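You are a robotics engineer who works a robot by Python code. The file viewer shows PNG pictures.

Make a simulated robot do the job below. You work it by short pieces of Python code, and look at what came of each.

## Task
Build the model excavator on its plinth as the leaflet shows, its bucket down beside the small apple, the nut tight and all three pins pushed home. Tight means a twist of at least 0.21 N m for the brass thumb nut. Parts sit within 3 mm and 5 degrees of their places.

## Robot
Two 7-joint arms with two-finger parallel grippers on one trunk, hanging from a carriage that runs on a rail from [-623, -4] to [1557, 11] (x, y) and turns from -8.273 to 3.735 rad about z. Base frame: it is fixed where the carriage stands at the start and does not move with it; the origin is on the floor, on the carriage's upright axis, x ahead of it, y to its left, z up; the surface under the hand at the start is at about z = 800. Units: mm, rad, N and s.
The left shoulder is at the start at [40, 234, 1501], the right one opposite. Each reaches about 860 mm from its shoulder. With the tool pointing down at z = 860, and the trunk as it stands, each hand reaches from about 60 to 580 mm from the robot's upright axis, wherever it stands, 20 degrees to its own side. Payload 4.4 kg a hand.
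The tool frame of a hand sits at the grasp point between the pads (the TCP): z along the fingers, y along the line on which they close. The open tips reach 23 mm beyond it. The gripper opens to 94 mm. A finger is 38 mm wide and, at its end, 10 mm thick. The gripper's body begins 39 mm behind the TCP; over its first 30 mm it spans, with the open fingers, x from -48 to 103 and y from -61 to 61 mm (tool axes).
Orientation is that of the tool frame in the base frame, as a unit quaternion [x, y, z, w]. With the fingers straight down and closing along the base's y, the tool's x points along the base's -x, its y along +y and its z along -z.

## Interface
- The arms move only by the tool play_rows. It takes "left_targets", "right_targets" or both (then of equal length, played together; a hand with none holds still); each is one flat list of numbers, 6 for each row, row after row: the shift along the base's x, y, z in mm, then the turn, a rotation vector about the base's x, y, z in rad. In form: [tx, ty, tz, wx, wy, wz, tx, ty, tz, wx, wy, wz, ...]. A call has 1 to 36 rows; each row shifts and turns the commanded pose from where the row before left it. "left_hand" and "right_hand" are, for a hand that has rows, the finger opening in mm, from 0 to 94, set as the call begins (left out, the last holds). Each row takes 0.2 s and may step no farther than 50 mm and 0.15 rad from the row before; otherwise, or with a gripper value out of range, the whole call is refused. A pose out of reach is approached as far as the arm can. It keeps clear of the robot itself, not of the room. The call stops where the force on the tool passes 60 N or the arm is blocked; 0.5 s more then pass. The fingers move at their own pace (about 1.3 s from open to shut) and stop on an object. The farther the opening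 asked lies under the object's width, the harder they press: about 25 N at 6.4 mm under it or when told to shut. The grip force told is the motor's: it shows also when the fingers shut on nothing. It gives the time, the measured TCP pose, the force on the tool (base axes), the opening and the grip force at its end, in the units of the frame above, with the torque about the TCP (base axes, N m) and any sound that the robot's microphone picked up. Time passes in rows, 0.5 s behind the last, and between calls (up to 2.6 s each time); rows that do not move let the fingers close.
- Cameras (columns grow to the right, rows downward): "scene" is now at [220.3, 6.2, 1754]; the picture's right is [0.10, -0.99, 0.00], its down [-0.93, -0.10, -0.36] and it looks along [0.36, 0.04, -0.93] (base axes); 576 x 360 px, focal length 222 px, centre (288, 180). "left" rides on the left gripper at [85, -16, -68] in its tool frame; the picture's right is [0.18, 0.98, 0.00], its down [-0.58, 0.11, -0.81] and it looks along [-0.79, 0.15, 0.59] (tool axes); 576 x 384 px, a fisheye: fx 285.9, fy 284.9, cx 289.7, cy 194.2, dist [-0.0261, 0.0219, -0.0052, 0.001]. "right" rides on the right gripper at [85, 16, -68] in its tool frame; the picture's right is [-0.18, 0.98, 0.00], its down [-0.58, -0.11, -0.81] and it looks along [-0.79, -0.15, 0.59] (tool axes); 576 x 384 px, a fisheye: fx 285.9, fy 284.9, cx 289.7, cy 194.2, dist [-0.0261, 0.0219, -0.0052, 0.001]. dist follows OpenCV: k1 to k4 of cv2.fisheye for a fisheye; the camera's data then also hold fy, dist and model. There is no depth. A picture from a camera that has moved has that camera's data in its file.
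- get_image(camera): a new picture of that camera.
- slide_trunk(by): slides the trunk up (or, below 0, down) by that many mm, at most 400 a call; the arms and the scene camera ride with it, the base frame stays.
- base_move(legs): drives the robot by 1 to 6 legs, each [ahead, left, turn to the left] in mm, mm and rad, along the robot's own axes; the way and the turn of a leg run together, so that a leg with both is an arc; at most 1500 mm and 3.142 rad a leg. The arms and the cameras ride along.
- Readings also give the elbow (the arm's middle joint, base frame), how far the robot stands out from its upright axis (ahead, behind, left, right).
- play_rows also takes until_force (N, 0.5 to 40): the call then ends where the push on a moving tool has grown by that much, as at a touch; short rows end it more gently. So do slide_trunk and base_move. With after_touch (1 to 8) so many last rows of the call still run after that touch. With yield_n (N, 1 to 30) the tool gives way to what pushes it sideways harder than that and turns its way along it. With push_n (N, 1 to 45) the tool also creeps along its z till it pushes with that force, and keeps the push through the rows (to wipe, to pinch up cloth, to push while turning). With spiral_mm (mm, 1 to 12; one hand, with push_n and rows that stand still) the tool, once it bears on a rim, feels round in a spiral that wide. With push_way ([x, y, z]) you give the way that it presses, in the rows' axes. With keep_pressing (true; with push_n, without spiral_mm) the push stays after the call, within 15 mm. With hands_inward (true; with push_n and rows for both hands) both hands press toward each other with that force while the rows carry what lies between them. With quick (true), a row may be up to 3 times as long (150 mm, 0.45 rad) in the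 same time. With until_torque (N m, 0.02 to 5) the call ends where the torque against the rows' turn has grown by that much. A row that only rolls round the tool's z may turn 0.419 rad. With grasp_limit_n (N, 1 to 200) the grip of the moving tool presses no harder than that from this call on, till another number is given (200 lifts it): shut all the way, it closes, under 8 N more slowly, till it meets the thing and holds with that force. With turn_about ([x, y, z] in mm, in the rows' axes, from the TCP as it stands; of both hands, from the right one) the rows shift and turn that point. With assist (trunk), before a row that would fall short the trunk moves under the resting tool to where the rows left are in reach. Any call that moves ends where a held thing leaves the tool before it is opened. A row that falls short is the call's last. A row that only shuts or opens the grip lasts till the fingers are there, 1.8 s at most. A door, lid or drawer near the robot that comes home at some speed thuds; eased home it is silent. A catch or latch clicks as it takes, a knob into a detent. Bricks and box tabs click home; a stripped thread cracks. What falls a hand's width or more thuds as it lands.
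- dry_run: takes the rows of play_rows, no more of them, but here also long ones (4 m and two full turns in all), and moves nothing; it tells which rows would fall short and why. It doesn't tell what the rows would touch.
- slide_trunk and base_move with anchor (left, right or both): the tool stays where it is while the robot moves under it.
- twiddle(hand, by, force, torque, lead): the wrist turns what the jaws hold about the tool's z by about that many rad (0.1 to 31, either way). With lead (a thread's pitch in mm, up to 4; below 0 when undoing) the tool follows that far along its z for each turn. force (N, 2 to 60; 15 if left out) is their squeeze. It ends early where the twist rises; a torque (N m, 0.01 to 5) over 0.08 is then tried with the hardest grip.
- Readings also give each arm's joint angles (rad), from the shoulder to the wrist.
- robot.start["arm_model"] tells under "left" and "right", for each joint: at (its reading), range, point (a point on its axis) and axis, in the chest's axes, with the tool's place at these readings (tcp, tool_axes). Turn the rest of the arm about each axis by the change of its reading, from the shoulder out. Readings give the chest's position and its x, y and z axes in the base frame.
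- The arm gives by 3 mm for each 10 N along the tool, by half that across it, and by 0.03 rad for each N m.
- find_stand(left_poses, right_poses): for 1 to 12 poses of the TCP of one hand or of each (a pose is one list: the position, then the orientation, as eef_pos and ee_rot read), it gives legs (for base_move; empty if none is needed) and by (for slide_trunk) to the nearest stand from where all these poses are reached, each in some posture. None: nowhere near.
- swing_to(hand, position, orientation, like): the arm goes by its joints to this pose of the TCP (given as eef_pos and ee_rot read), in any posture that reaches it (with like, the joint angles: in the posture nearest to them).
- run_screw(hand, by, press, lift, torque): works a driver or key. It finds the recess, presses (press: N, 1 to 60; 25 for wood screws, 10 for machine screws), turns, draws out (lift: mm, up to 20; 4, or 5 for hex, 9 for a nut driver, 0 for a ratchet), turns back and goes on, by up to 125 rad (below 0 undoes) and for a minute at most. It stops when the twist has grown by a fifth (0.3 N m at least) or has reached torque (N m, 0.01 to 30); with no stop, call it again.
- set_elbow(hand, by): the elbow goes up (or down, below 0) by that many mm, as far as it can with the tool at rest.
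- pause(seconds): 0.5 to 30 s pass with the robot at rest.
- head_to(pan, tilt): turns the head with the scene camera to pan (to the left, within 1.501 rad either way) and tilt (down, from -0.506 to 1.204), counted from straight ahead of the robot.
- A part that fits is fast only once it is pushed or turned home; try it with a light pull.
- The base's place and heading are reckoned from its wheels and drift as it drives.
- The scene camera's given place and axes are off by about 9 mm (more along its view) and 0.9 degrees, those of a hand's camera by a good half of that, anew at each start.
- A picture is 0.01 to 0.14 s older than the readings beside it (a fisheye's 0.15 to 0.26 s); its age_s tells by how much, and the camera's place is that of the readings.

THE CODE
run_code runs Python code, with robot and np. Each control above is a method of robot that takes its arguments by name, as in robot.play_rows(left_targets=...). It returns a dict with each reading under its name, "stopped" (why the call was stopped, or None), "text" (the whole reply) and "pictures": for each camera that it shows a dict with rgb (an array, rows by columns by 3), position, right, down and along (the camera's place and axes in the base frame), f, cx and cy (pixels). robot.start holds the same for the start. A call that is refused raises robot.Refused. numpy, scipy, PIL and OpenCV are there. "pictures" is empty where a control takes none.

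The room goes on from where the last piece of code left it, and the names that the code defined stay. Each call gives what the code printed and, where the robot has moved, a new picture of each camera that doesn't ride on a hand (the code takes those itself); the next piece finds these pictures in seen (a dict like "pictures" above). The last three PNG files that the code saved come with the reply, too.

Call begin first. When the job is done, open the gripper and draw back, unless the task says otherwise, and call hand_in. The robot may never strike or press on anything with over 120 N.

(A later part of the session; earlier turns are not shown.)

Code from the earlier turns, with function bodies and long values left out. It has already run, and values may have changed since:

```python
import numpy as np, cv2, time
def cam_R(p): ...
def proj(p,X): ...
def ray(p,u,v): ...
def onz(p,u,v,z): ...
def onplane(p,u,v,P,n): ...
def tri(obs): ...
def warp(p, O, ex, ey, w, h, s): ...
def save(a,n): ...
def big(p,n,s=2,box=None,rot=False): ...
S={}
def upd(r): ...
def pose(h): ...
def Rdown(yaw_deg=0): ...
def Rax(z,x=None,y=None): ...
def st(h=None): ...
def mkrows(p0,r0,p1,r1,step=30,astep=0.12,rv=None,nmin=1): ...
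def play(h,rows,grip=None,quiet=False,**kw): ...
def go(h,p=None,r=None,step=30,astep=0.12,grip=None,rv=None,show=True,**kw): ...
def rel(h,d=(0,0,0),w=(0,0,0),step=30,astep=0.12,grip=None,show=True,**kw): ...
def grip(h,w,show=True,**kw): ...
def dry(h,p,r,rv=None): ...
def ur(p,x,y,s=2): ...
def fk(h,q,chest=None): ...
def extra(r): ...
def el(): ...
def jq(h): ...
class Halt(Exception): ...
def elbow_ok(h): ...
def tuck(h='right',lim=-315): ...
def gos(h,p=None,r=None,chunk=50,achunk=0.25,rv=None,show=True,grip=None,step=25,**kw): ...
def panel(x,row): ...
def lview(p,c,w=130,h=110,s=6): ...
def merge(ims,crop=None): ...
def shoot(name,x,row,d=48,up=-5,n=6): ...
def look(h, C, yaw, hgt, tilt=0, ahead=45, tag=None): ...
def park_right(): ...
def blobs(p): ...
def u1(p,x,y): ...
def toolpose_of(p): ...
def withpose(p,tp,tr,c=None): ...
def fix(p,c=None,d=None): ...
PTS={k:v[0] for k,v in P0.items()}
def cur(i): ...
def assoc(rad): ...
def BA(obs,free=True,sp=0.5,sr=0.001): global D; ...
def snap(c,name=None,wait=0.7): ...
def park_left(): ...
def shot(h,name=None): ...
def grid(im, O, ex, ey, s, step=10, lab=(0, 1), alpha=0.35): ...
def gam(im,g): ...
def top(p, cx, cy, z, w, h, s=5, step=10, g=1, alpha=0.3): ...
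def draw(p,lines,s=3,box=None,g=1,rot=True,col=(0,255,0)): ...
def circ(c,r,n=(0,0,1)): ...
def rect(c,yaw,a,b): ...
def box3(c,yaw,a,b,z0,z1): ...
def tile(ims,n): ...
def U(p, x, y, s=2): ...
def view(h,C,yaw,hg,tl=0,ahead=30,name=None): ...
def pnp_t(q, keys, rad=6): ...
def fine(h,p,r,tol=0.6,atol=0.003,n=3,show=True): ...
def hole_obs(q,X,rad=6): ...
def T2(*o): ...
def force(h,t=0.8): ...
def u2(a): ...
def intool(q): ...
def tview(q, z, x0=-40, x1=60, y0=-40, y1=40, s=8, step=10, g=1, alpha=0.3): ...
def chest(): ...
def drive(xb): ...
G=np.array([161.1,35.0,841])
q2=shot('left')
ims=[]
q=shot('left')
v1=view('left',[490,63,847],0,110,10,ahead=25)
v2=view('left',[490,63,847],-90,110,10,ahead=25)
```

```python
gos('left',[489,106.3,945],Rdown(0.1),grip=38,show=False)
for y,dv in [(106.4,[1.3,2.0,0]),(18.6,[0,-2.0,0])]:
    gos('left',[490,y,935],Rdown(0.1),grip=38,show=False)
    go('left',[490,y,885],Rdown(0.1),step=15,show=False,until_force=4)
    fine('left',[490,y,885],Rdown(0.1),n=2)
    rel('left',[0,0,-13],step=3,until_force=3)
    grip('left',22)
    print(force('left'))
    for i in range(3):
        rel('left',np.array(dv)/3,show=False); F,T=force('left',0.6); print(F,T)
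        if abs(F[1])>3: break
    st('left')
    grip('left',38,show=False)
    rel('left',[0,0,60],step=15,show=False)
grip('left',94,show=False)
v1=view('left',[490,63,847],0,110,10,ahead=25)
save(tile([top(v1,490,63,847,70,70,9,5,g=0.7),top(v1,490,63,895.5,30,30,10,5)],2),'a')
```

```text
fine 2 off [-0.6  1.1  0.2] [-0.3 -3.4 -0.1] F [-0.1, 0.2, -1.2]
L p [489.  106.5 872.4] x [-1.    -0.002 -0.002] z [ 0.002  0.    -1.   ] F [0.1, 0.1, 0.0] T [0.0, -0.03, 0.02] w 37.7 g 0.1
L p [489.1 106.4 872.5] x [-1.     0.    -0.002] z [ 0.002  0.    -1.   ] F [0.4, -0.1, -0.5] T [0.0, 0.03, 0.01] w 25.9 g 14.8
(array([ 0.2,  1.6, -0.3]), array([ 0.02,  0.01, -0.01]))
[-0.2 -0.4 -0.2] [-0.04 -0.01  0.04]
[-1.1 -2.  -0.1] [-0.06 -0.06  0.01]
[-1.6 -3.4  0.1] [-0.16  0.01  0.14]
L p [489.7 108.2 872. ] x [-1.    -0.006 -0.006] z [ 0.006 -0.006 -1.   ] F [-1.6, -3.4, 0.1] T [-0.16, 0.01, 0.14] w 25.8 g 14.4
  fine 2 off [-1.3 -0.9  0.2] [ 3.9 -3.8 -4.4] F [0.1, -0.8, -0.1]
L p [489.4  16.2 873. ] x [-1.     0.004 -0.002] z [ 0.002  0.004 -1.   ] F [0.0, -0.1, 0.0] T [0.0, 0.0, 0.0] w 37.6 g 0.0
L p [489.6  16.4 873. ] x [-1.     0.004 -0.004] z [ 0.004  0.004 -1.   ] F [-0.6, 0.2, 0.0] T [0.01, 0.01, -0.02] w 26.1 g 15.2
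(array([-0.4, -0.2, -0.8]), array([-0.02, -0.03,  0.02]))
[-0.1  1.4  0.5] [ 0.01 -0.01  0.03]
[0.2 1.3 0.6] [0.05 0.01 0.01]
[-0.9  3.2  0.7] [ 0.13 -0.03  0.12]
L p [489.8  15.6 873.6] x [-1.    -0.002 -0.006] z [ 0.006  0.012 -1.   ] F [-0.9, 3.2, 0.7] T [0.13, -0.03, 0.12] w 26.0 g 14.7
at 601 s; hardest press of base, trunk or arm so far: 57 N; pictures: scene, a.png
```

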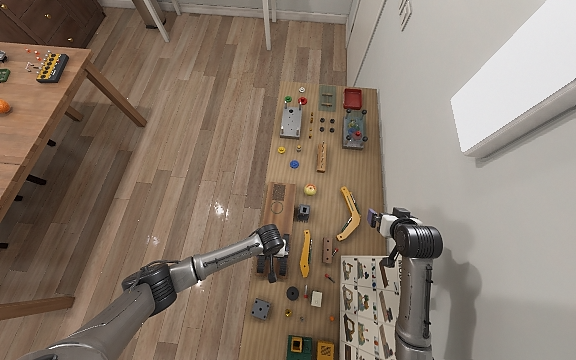

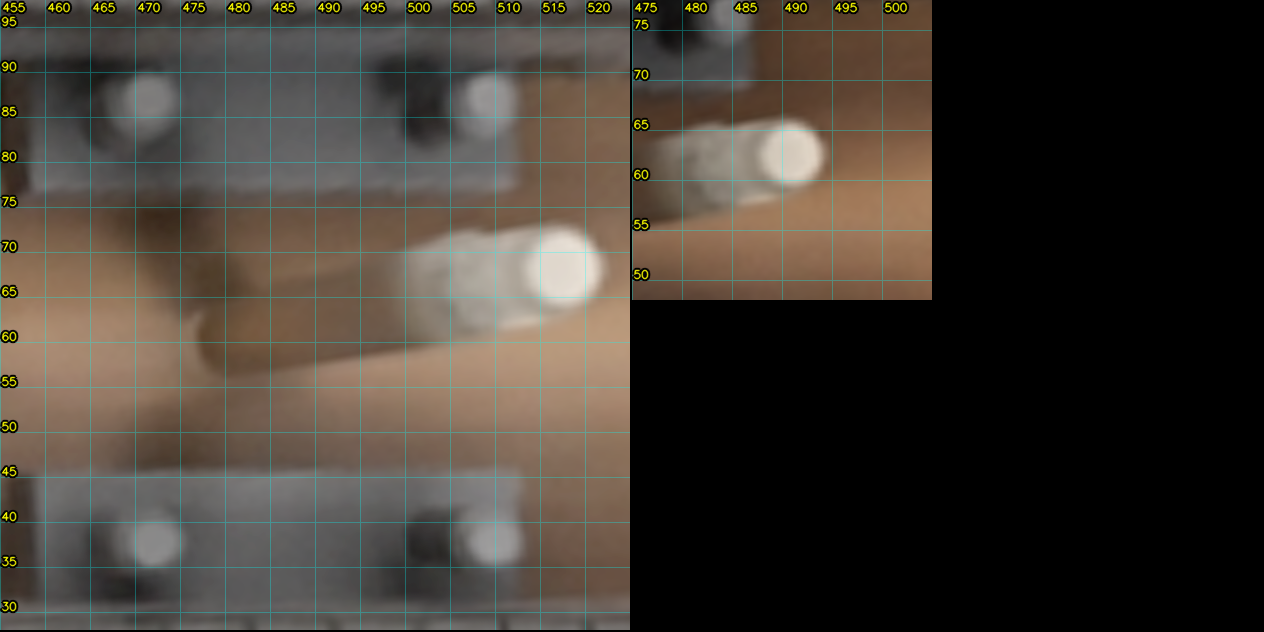

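```python
ST=np.array([490.6,62.5])
gos('left',[400,80,960],Rdown(-50),show=False)
yb=-10.9
gos('left',[275.6,86.3,930],Rdown(yb-90),grip=80,show=False)
gos('left',[275.6,86.3,875],show=False)
q=fine('left',[275.6,86.3,875],Rdown(yb-90),n=1); jq('left'); el()
for k in ['bc','b0','b1','b2','b3']:
    o=hole_obs(q,PTS[k]); print(k,None if o is None else (onz(*o,828)-PTS[k]).round(1))
save(top(q,276,86,828,100,100,8,5,g=0.7),'a')
```

```text
fine 1 off [-0.8 -0.6  0.2] [-1.   3.3 -0.1] F [0.6, -0.3, 1.0]
   q left [0.286, 0.38, -1.918, 1.497, 0.171, -1.051, 0.054]
   elbows L [337.9, 346.2, 1226.2] R [216.6, -309.4, 1206.5] chest [203.8, 0.2, 1572.9] base [200.4, 4.6, -0.003]
bc None
b0 [-0.2  1.  -0.2]
b1 [-0.1  1.1 -0.2]
b2 None
b3 [-0.1  1.2 -0.3]
at 612 s; hardest press of base, trunk or arm so far: 57 N; pictures: scene, a.png
```

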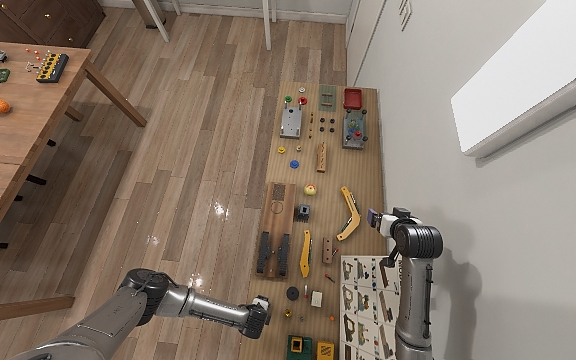

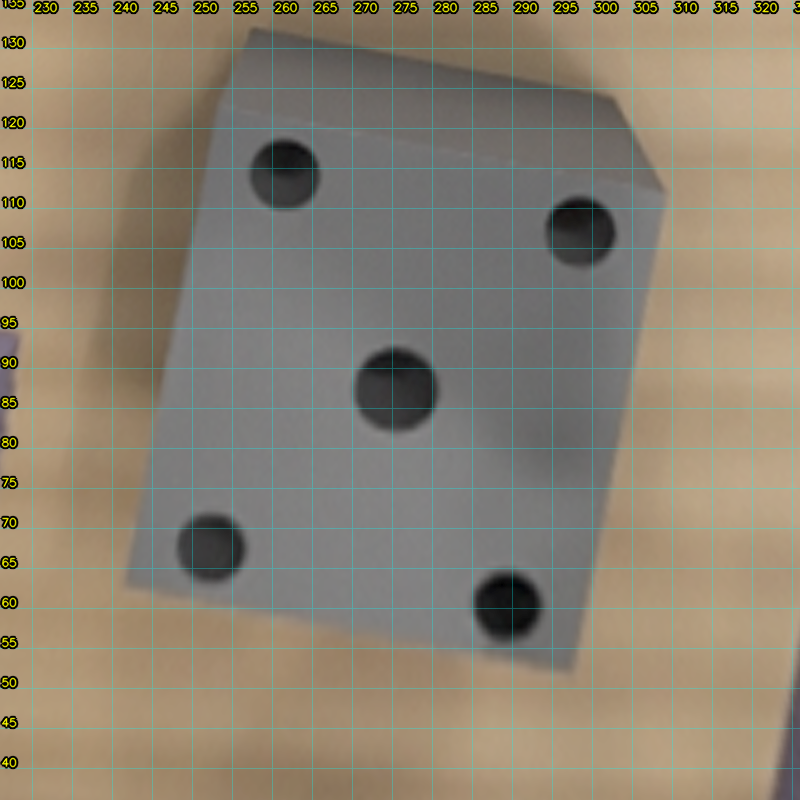

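```python
G=np.array([275.5,87.0,836])
go('left',G,Rdown(yb-90),step=10,show=False,until_force=5)
q0=fine('left',G,Rdown(yb-90),n=1); zg=q0['tp'][2]
grip('left',0)
rel('left',[0,0,15],step=5)
q2=shot('left')
save(tview(q2,zg-828,-40,45,-35,35,8,5,0.7),'a')
gos('left',[276,87,955],show=False)
gos('left',[ST[0],ST[1]-50,950],Rdown(-90),show=False)
q=fine('left',[ST[0],ST[1]-50,950],Rdown(-90),n=1)
big(q,'b',2,rot=True); save(top(q,490,63,895.5,30,30,10,5),'c')
```

```text
fine 1 off [ 0.4 -1.   0. ] [-0.2  2.6  0.2] F [-0.1, -0.4, 0.0]
L p [275.4  87.1 835.6] x [ 0.189  0.982 -0.   ] z [-0.003  0.    -1.   ] F [-0.4, 0.0, 0.3] T [-0.01, -0.03, 0.0] w 57.0 g 24.8
L p [274.8  85.6 850.6] x [ 0.189  0.982 -0.002] z [-0.002 -0.001 -1.   ] F [0.1, -0.6, -0.4] T [0.02, 0.0, 0.01] w 57.0 g 25.1
  fine 1 off [-0.3 -0.1 -1.7] [ 0.7  5.6 -2.7] F [-0.1, -0.1, -1.4]
at 628 s; hardest press of base, trunk or arm so far: 57 N; pictures: scene, a.png, b.png, c.png
```

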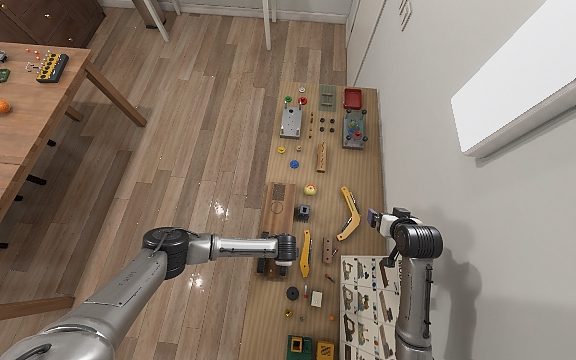

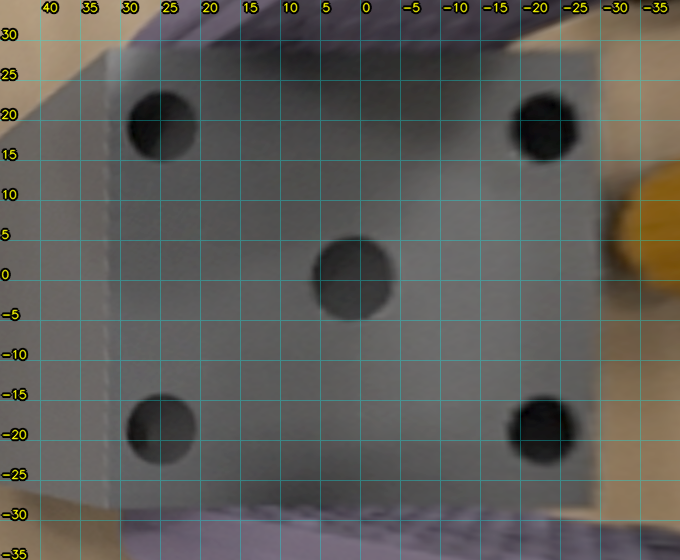

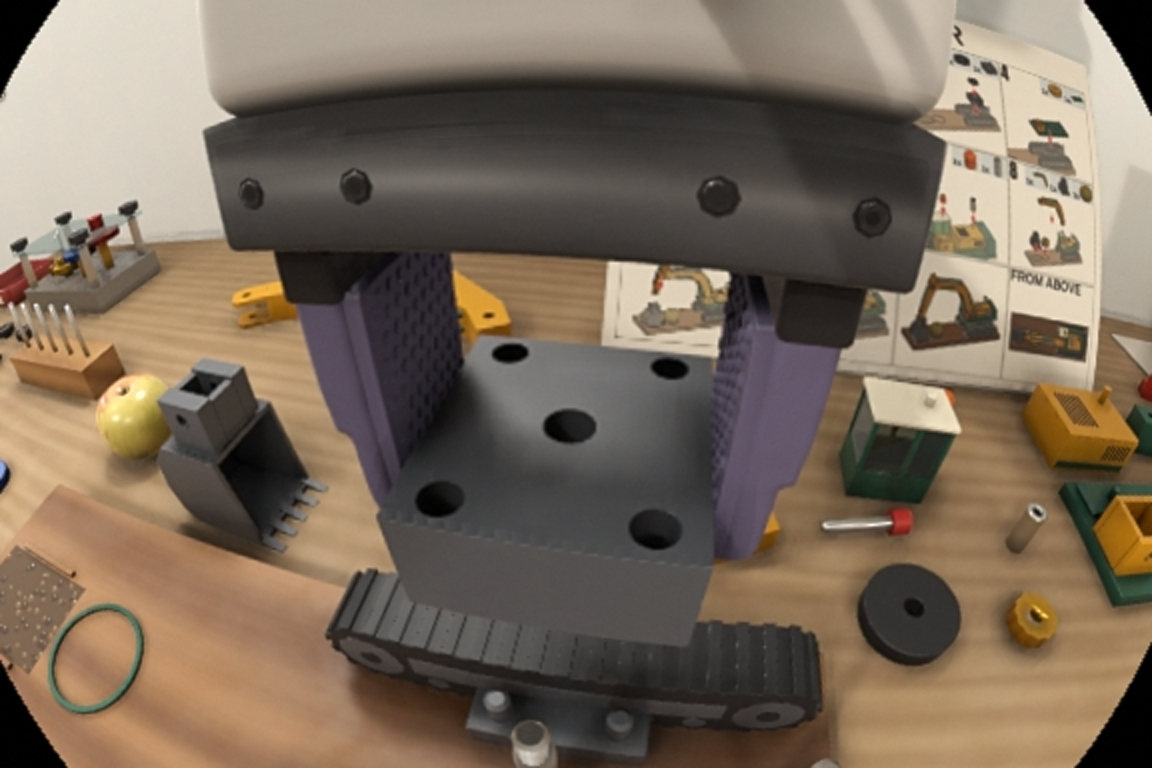

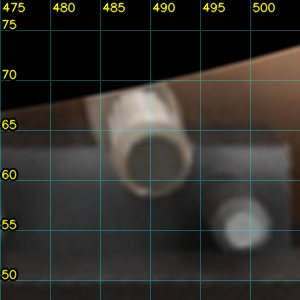

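```python
lib10=r'''
def down(h,dz,f=4,step=2.0,d=(0,0,-1),show=True):
    n=int(np.ceil(dz/step)); v=np.array(d,float)*dz/n
    res=play(h,[list(v)+[0,0,0]]*n,until_force=f,quiet=True) if False else None
    for i in range(0,n,36):
        res=upd(robot.play_rows(**{h+'_targets':(list(map(float,v))+[0.,0.,0.])*min(36,n-i)},until_force=f))
        if res['stopped']: break
    ex=[l for l in extra(res).split(' | ') if l and not l.startswith('stopped in row')]
    F,T=force(h,0.6)
    if show: print('  down','STOP' if res['stopped'] else 'free',S[h+'_eef_pos'],'F',F,'T',T,'w',S[h+'_grip_width'],ex if ex else '', '' if (not res['stopped'] or 'as much as was asked' in res['stopped']) else res['stopped'])
    return bool(res['stopped'])
'''
open('/workdir/lib6.py','a').write(lib10); exec(lib10)
gos('left',[490.2,61.3,945],Rdown(-90),show=False)
go('left',[490.2,61.3,937],Rdown(-90),show=False)
q=fine('left',[490.2,61.3,937],Rdown(-90),n=2)
s=down('left',20)
if not s: s=down('left',25)
q=shot('left'); print(q['tp']); big(q,'a',2,rot=True)
```

```text
fine 2 off [0.3 0.6 0.6] [-0.7  4.1  5.5] F [-0.4, -0.2, -1.0]
  down free [489.2, 61.8, 917.5] F [-0.4  0.  -0.7] T [-0.01 -0.02 -0.01] w 57.0  
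  down free [490.2, 60.9, 891.2] F [ 2.9 -0.8 -0.4] T [-0.02 -0.03 -0.04] w 57.0  
[489.922  61.021 891.086]
at 640 s; hardest press of base, trunk or arm so far: 57 N; pictures: scene, a.png
```

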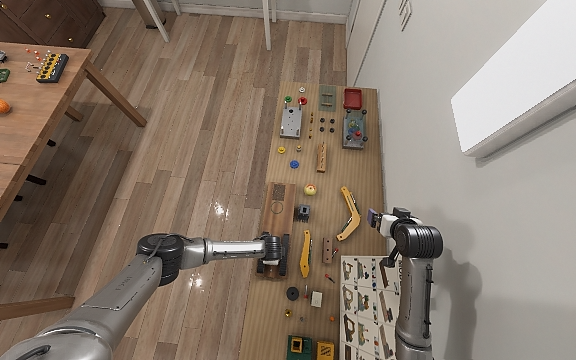

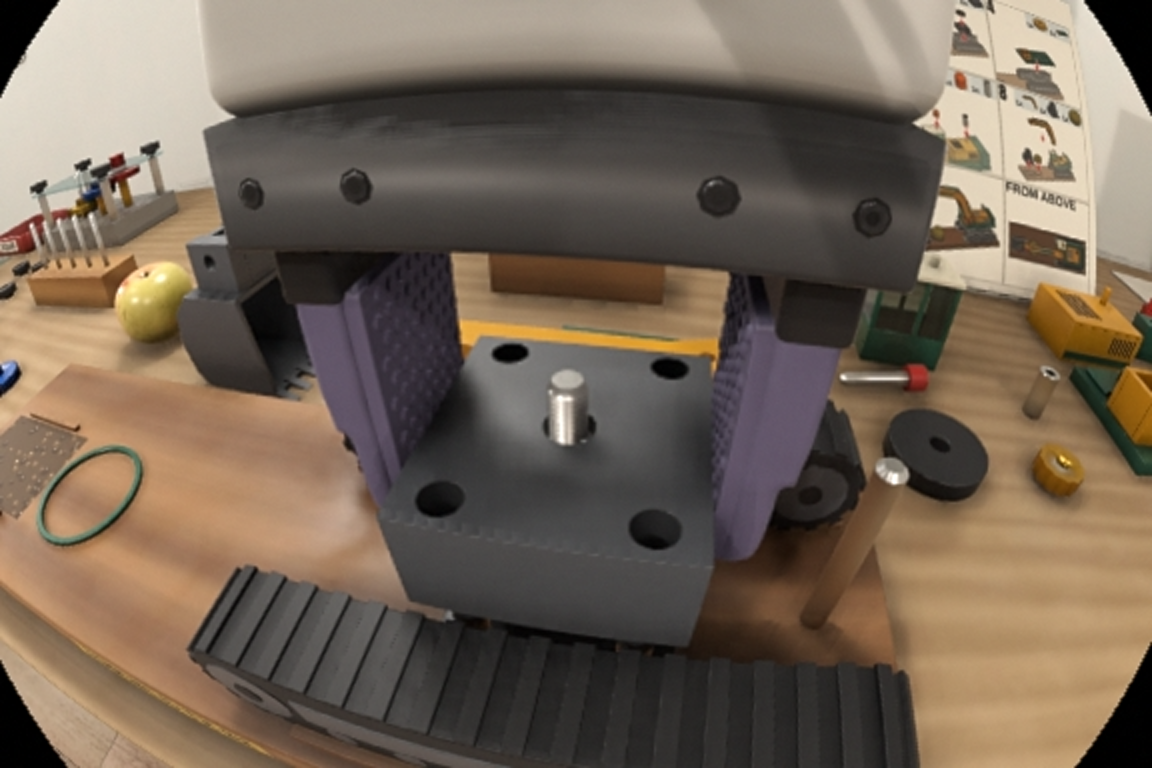

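```python
rel('left',[0.7,0.3,0],[0,0,-0.003],show=False); print(force('left'))
s=down('left',14)
if not s: s=down('left',16,f=5)
q=shot('left'); print(q['tp']); big(q,'a',2,rot=True)
```

```text
(array([ 0.6,  0.2, -0.1]), array([ 0.01, -0.01,  0.02]))
  down STOP [489.0, 61.6, 881.7] F [ 0.1 -1.7 -0.2] T [-0.05  0.03 -0.03] w 57.0  
[489.307  61.185 881.627]
at 644 s; hardest press of base, trunk or arm so far: 57 N; pictures: scene, a.png
```

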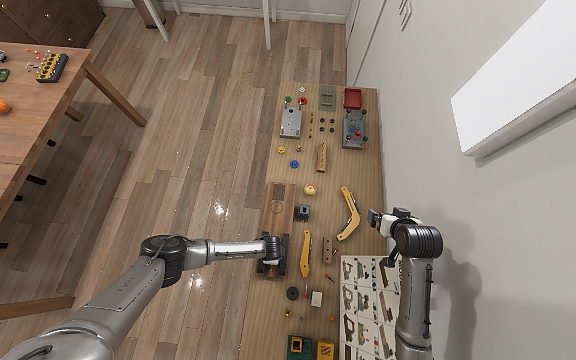

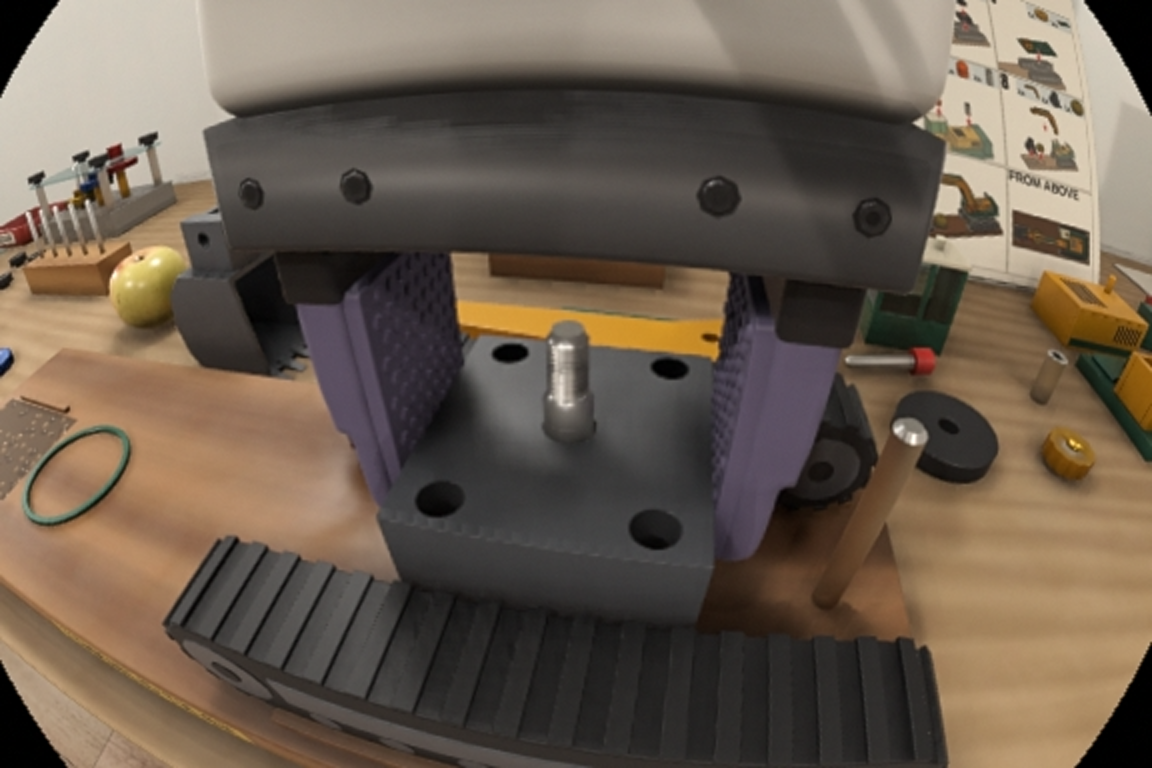

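```python
s=down('left',18,f=7,step=1.0)
q=shot('left'); print(q['tp']); big(q,'a',2,rot=True)
```

```text
down STOP [489.3, 61.8, 869.4] F [ 0.4 -3.3  0.2] T [-0.05 -0.04  0.01] w 57.0  
[489.629  61.516 868.941]
at 649 s; hardest press of base, trunk or arm so far: 57 N; pictures: scene, a.png
```

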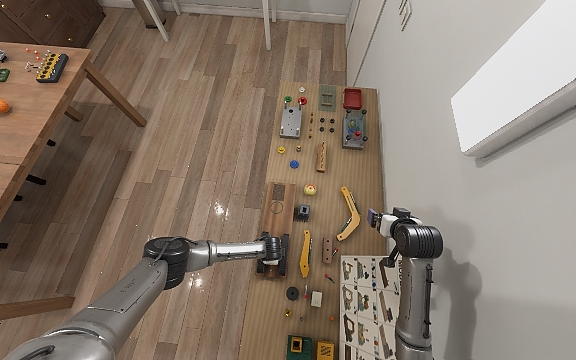

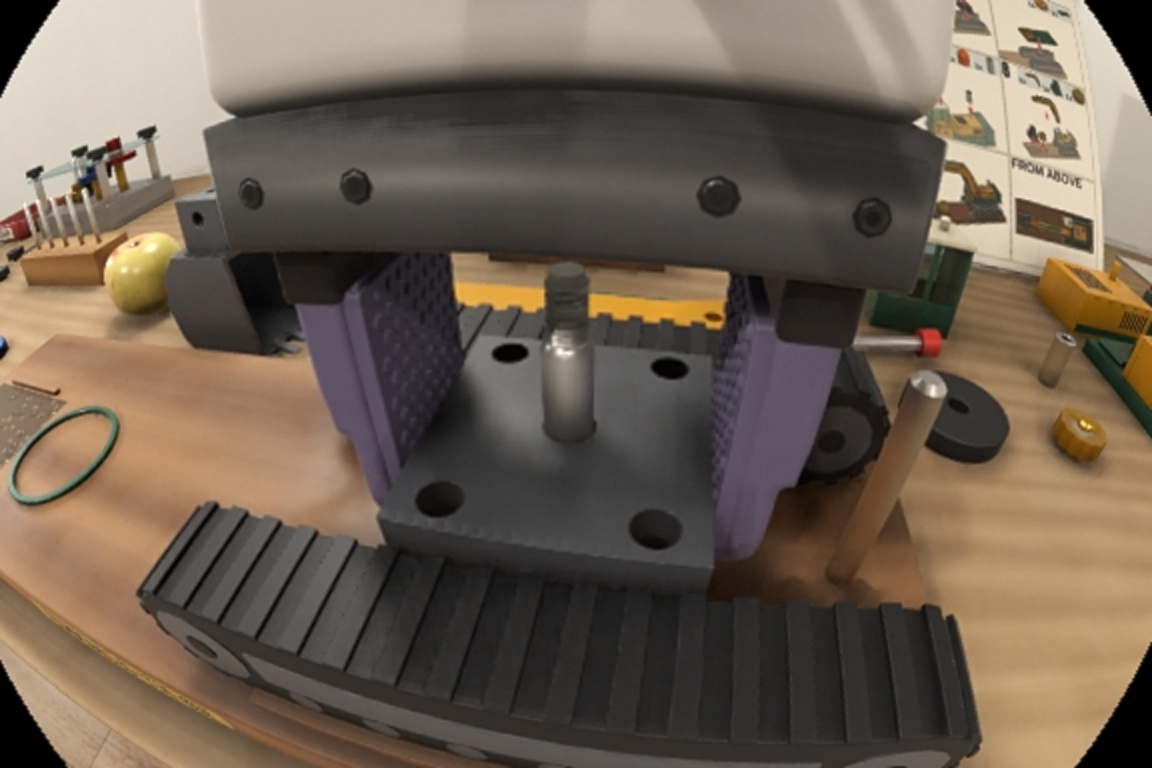

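```python
rel('left',[0,-0.6,0],show=False)
down('left',4,f=8,step=0.5)
grip('left',72)
rel('left',[0,0,70],step=15,show=False)
qb=shot('left')
gos('left',[342.4,-34.4,930],Rdown(-90),grip=68,show=False)
gos('left',[342.4,-34.4,855],show=False)
q=fine('left',[342.4,-34.4,855],Rdown(-90),n=1); jq('left'); el()
save(tile([top(qb,490,63,861,80,80,7,5,g=0.7),top(q,342,-34,810,80,80,7,5,g=0.7)],2),'a')
```

```text
down STOP [489.3, 61.8, 869.4] F [ 0.1 -0.2  0.5] T [-0.02 -0.05  0.01] w 57.0  
L p [489.3  61.6 869.4] x [-0.006  1.     0.008] z [-0.003  0.008 -1.   ] F [0.2, -0.2, 0.1] T [-0.05, -0.02, -0.01] w 72.1 g 0.0
  fine 1 off [-0.7  1.4  1. ] [1.3 3.4 3.4] F [-0.3, 0.0, -0.1]
   q left [0.291, 0.068, -1.777, 1.134, 0.319, -1.03, 0.051]
   elbows L [342.9, 230.0, 1210.1] R [216.6, -309.4, 1206.5] chest [203.8, 0.2, 1573.1] base [200.4, 4.6, -0.003]
at 662 s; hardest press of base, trunk or arm so far: 57 N; pictures: scene, a.png
```

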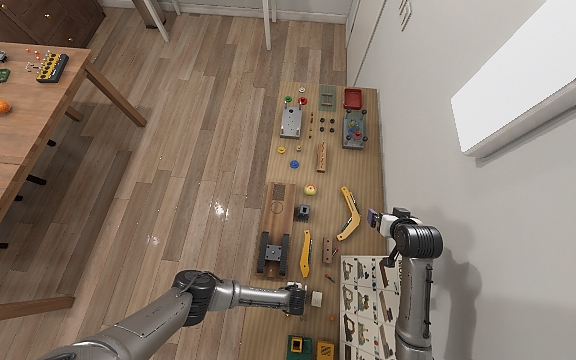

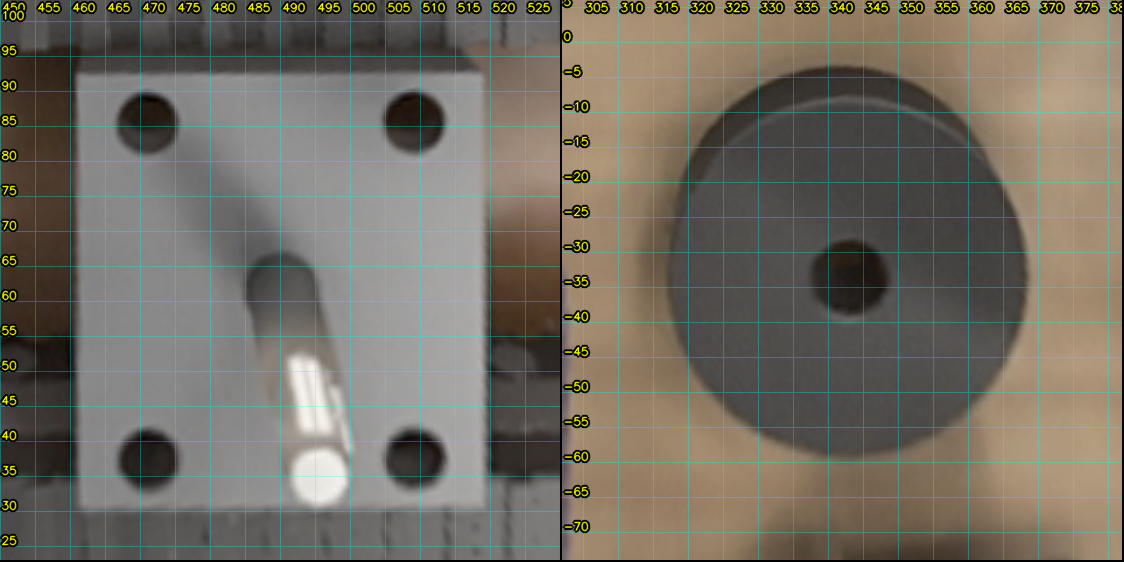

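```python
G=np.array([343.0,-33.8,825.3])
go('left',G,Rdown(-90),step=10,show=False,until_force=4)
q0=fine('left',G,Rdown(-90),n=1); zg=q0['tp'][2]
grip('left',0)
rel('left',[0,0,15],step=5)
q2=shot('left')
save(tview(q2,zg-810,-35,40,-35,35,8,5,0.7),'a')
gos('left',[345,-30,945],show=False)
gos('left',[ST[0],ST[1]-40,935],Rdown(-90),show=False)
q=fine('left',[ST[0],ST[1]-40,935],Rdown(-90),n=0)
save(top(q,490,63,895.5,30,30,10,5),'c')
```

```text
fine 1 off [ 1.4 -1.  -0.5] [ 1.4  1.6 -6.3] F [-0.5, -0.2, 0.4]
L p [344.1 -34.2 824.4] x [0.006 1.    0.001] z [-0.001  0.001 -1.   ] F [0.4, -0.3, -0.4] T [0.02, 0.0, -0.03] w 50.1 g 25.2
L p [344.3 -35.2 841.7] x [0.006 1.    0.003] z [-0.003  0.003 -1.   ] F [0.1, 0.4, -0.7] T [-0.02, 0.0, -0.05] w 50.1 g 25.1
  fine 0 off [-0.9 -0.9 -0.4] [-1.8  1.5 -5.4] F [0.4, 0.1, -1.1]
at 675 s; hardest press of base, trunk or arm so far: 57 N; pictures: scene, a.png, c.png
```

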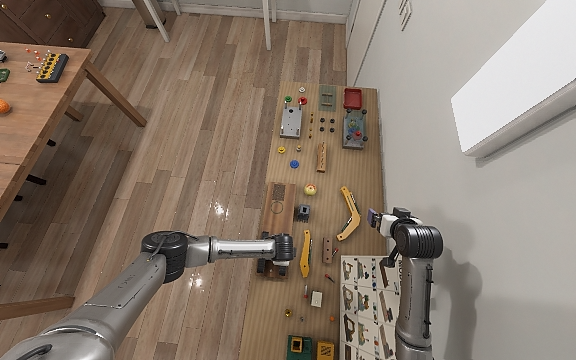

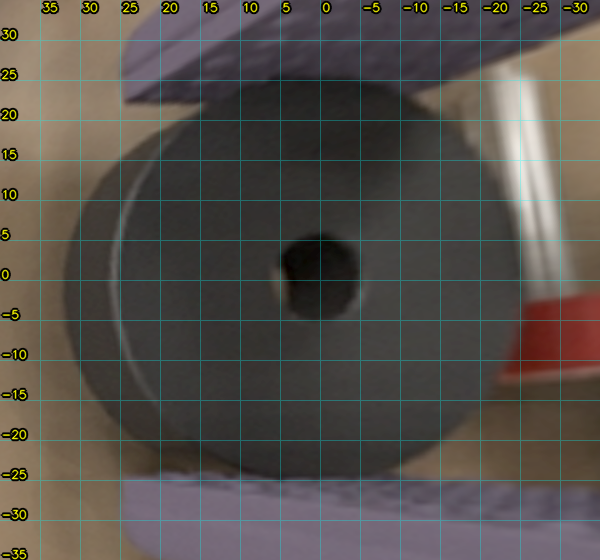

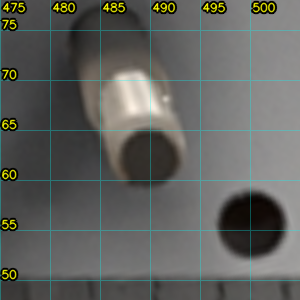

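```python
go('left',[489.9,61.9,926],Rdown(-90),show=False)
q=fine('left',[489.9,61.9,926],Rdown(-90),n=2)
s=down('left',16)
if not s: s=down('left',28,step=1.5)
q=shot('left'); print(q['tp']); big(q,'a',2,rot=True)
```

```text
fine 2 off [ 0.1  0.7 -0.3] [ 5.5  2.7 -5.9] F [-0.8, -0.6, -0.1]
  down free [490.3, 63.7, 909.5] F [-0.5 -0.3 -0.9] T [-0.03 -0.01 -0.04] w 50.1  
  down STOP [489.3, 62.1, 887.1] F [ 0.6 -2.8  0.4] T [-0.12 -0.02 -0.03] w 50.1  
[490.23   62.968 886.874]
at 686 s; hardest press of base, trunk or arm so far: 57 N; pictures: scene, a.png
```

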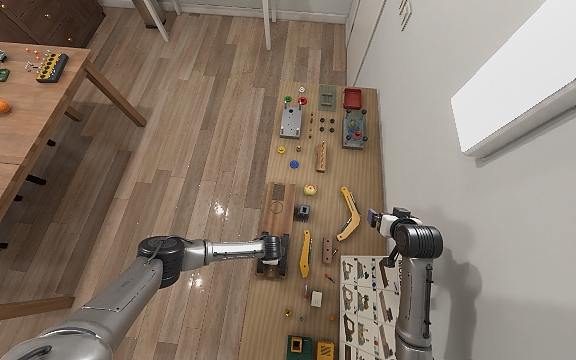

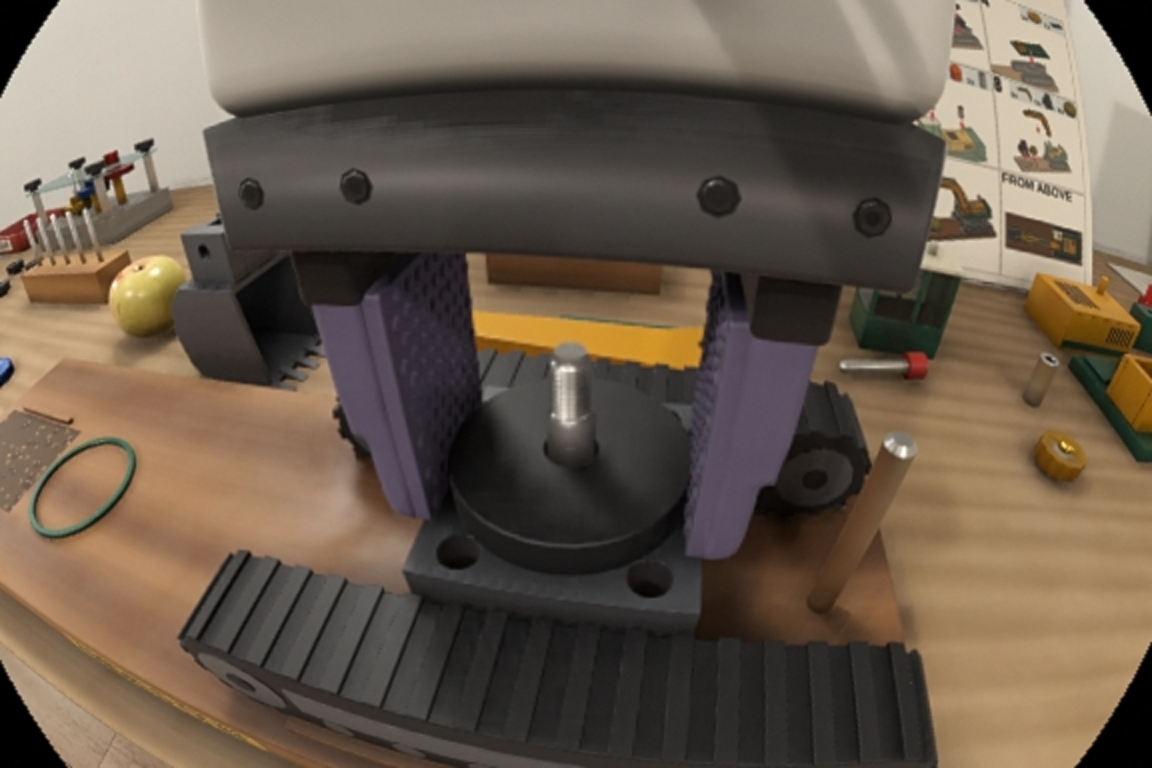

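```python
rel('left',[0,-0.8,0],show=False)
down('left',3,f=4,step=0.5)
grip('left',66)
rel('left',[0,0,70],step=15,show=False)
grip('left',94,show=False)
gos('left',[450,20,960],show=False)
drive(0)
Cd=np.array([120,-78,810])
d1=view('left',Cd,-90,115,10,ahead=20); 
d2=view('left',Cd+[10,0,0],0,125,10,ahead=45)
jq('left'); el()
big(d1,'a',2,rot=True)
save(np.vstack([top(q,120,-78,810,190,110,6,10,g=0.7) for q in (d1,d2)]),'b')
```

```text
down STOP [489.3, 62.1, 887.1] F [-1.2  0.7  0.7] T [ 0.01  0.   -0.03] w 50.1  
L p [489.3  62.1 887.1] x [0.004 1.    0.006] z [-0.003  0.006 -1.   ] F [0.2, 0.2, 0.2] T [0.01, 0.03, -0.03] w 65.6 g 0.1
   elbows L [216.9, 318.3, 1247.7] R [13.1, -308.4, 1204.6] chest [2.0, -0.2, 1572.7] base [-3.2, 1.5, -0.006]
   q left [-0.024, 0.037, -1.257, 1.41, 0.157, -1.428, 1.232]
   elbows L [43.7, 219.0, 1196.8] R [13.3, -307.1, 1203.0] chest [1.2, -0.5, 1571.8] base [-0.1, -0.6, -0.004]
at 707 s; hardest press of base, trunk or arm so far: 57 N; pictures: scene, a.png, b.png
```

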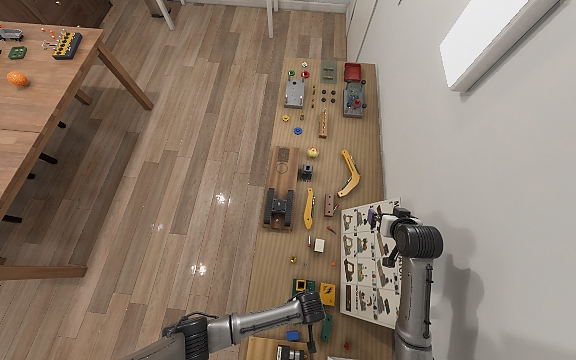

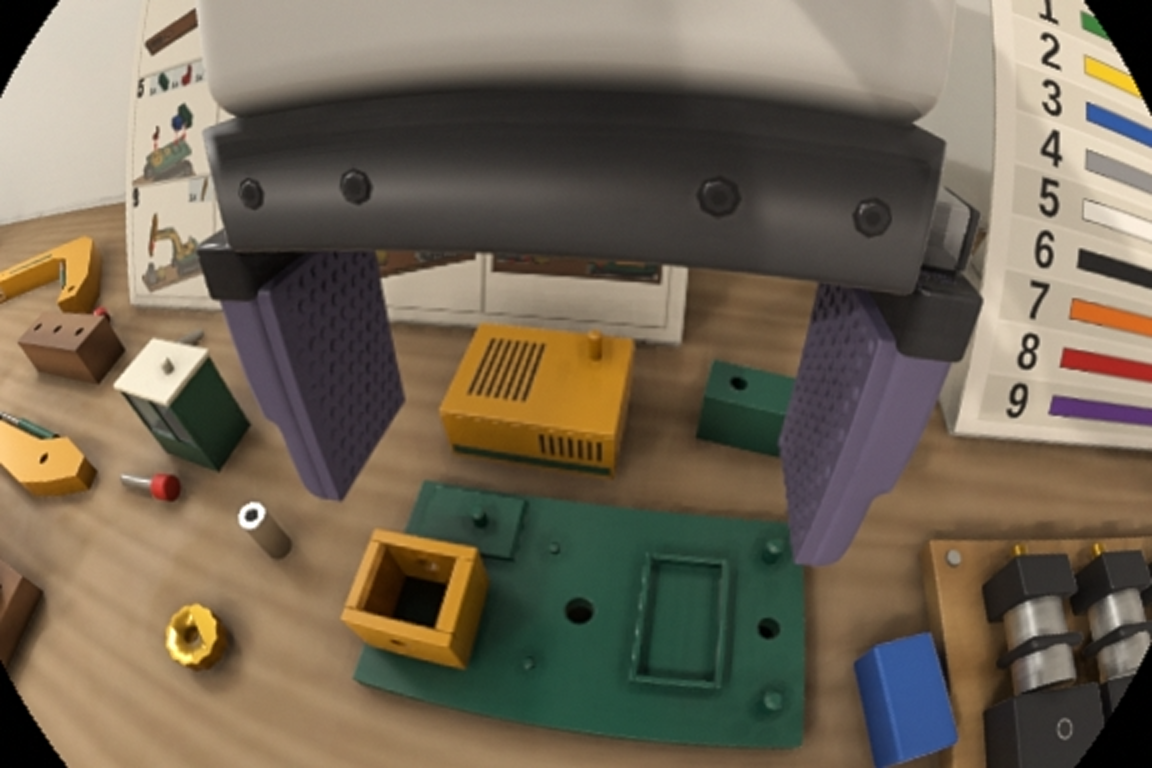

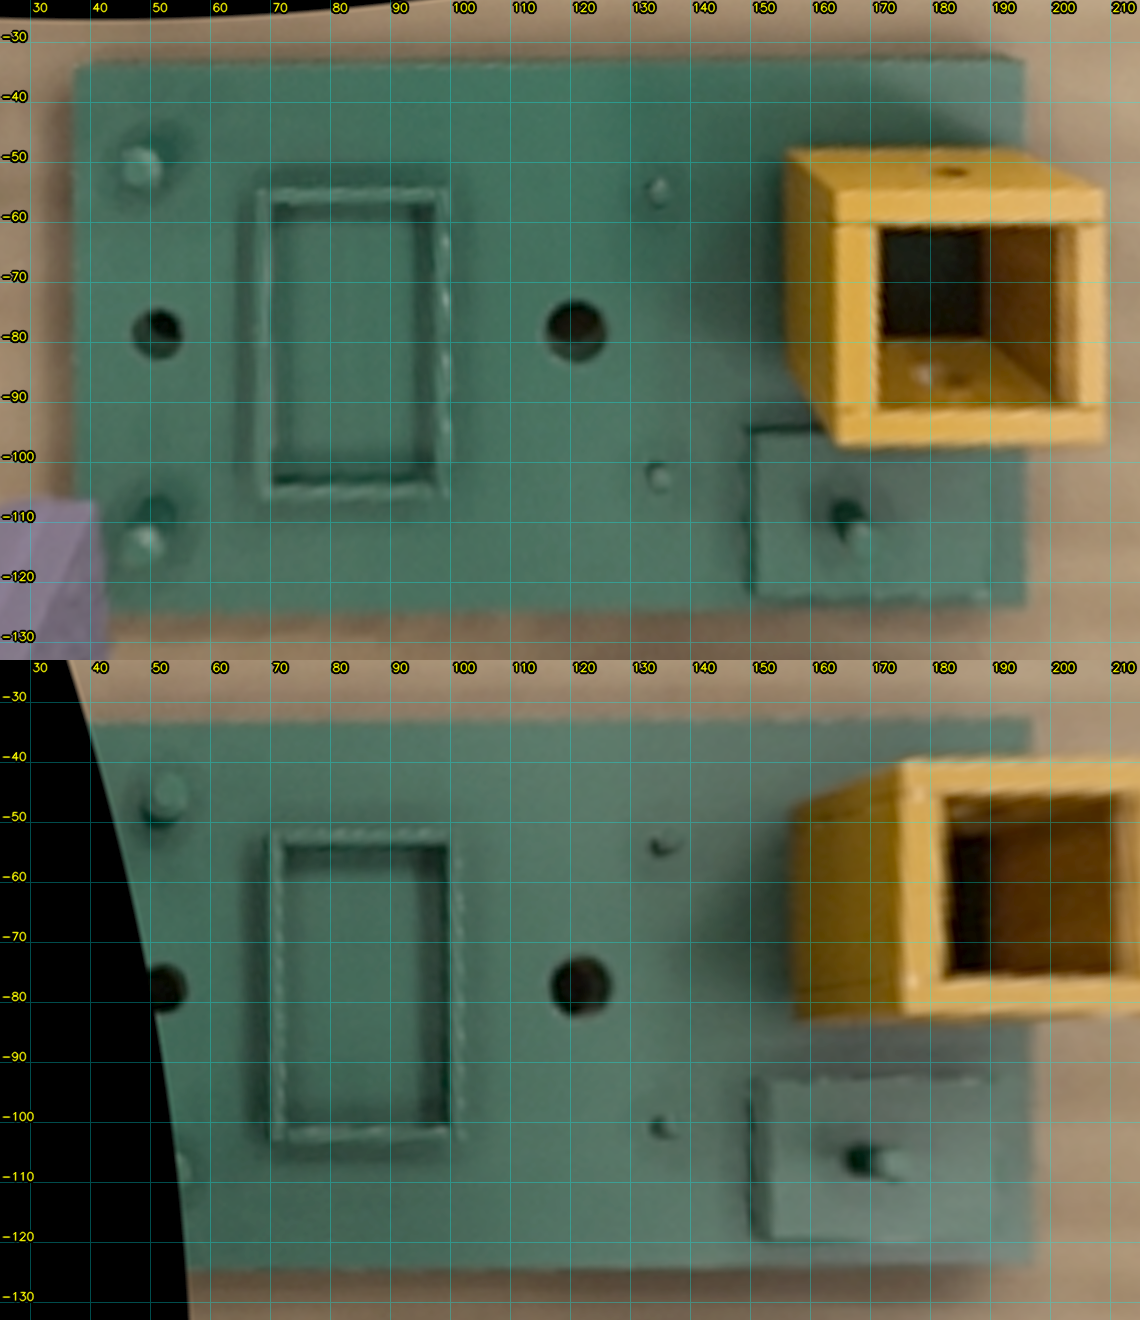

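```python
G=np.array([175.2,-65.2,842])
gos('left',G+[0,0,80],Rdown(0.4),grip=52,show=False)
gos('left',G+[0,0,35],Rdown(0.4),show=False)
q=fine('left',G+[0,0,35],Rdown(0.4),n=1)
down('left',35,f=4,step=5)
q0=fine('left',G,Rdown(0.4),n=1); zg=q0['tp'][2]
grip('left',0)
q1=shot('left')
rel('left',[0,0,15],step=4)
print(force('left'))
q2=shot('left')
save(tile([tview(q,zg-810,10,75,-50,35,8,5,0.7) for q in (q1,q2)],2),'a'); big(q2,'b',2,rot=True)
```

```text
fine 1 off [ 0.6 -1.4  0.1] [ 1.6  0.6 -2.5] F [0.3, -0.3, -0.4]
  down free [174.2, -66.3, 840.6] F [0.1 0.4 0.4] T [ 0.03 -0.01 -0.03] w 51.3  
  fine 1 off [ 0.6 -0.4 -0.2] [ 1.1  0.7 -2.3] F [-0.1, -1.0, -0.1]
L p [175.7 -66.9 841.7] x [-1.    -0.004  0.002] z [-0.002  0.002 -1.   ] F [0.1, 0.5, 0.6] T [-0.04, 0.01, 0.0] w 36.4 g 25.3
L p [175.5 -64.  856.5] x [-1.    -0.004 -0.   ] z [-0.     0.004 -1.   ] F [-0.5, 0.1, -1.2] T [-0.02, -0.07, 0.01] w 36.4 g 25.4
(array([-0.1, -0.7, -1.6]), array([-0.04, -0.04,  0.03]))
at 720 s; hardest press of base, trunk or arm so far: 57 N; pictures: scene, a.png, b.png
```

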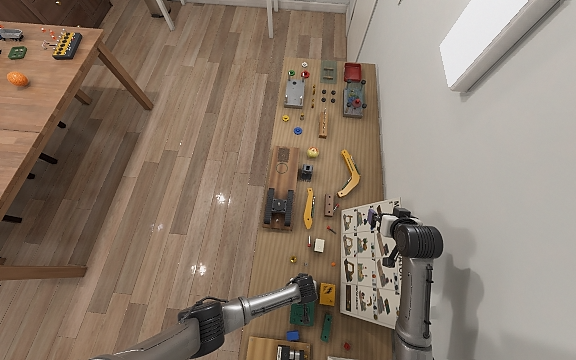

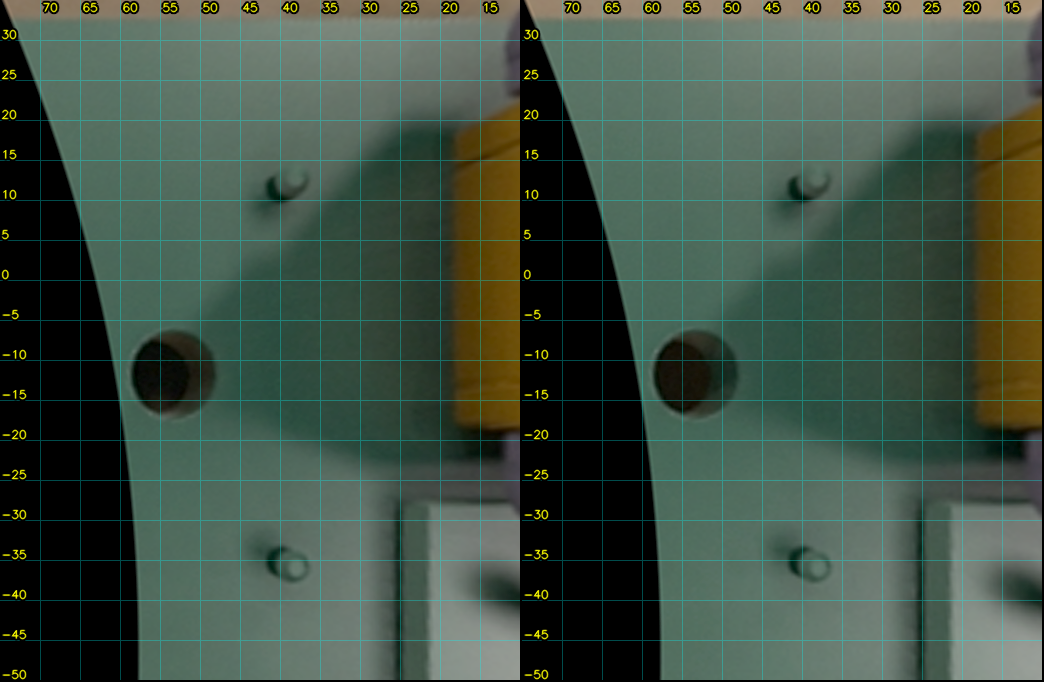

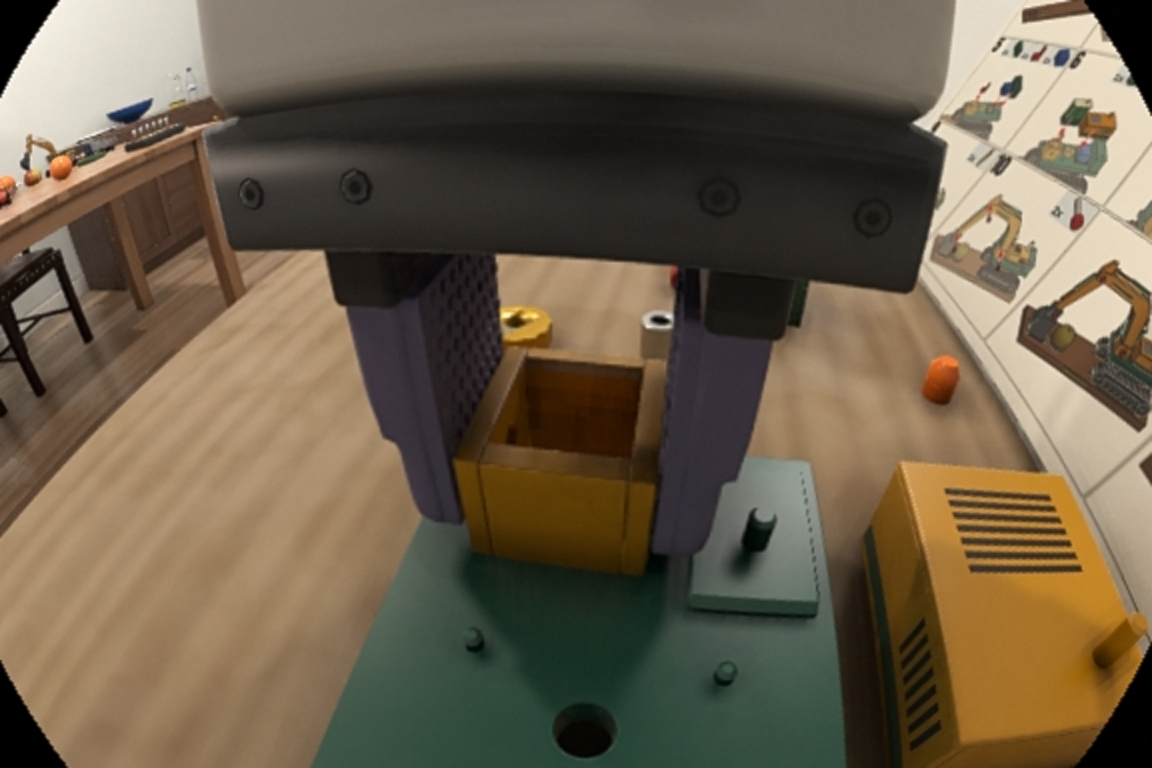

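```python
gos('left',[178,-65,975],show=False)
gos('left',[330,74,975],Rdown(0.1),show=False)
drive(205)
Pd=np.array([543.6,73.9,0])
gos('left',Pd+[0,0,960],Rdown(0.1),show=False)
go('left',Pd+[0,0,942],Rdown(0.1),step=8,show=False,until_force=4)
q=fine('left',Pd+[0,0,942],Rdown(0.1),n=2)
big(q,'a',2,rot=True)
save(tile([top(q,490,62,z,30,30,14,5,g=0.6) for z in (895.5,q['tp'][2]-31.8)],2),'b')
```

```text
elbows L [346.3, 328.6, 1223.5] R [220.3, -307.0, 1208.8] chest [207.1, 1.1, 1572.6] base [205.1, 1.3, -0.001]
  fine 2 off [-0.4 -1.3 -0. ] [-3.2  0.5  3.7] F [0.4, -0.7, -0.7]
at 735 s; hardest press of base, trunk or arm so far: 57 N; pictures: scene, a.png, b.png
```

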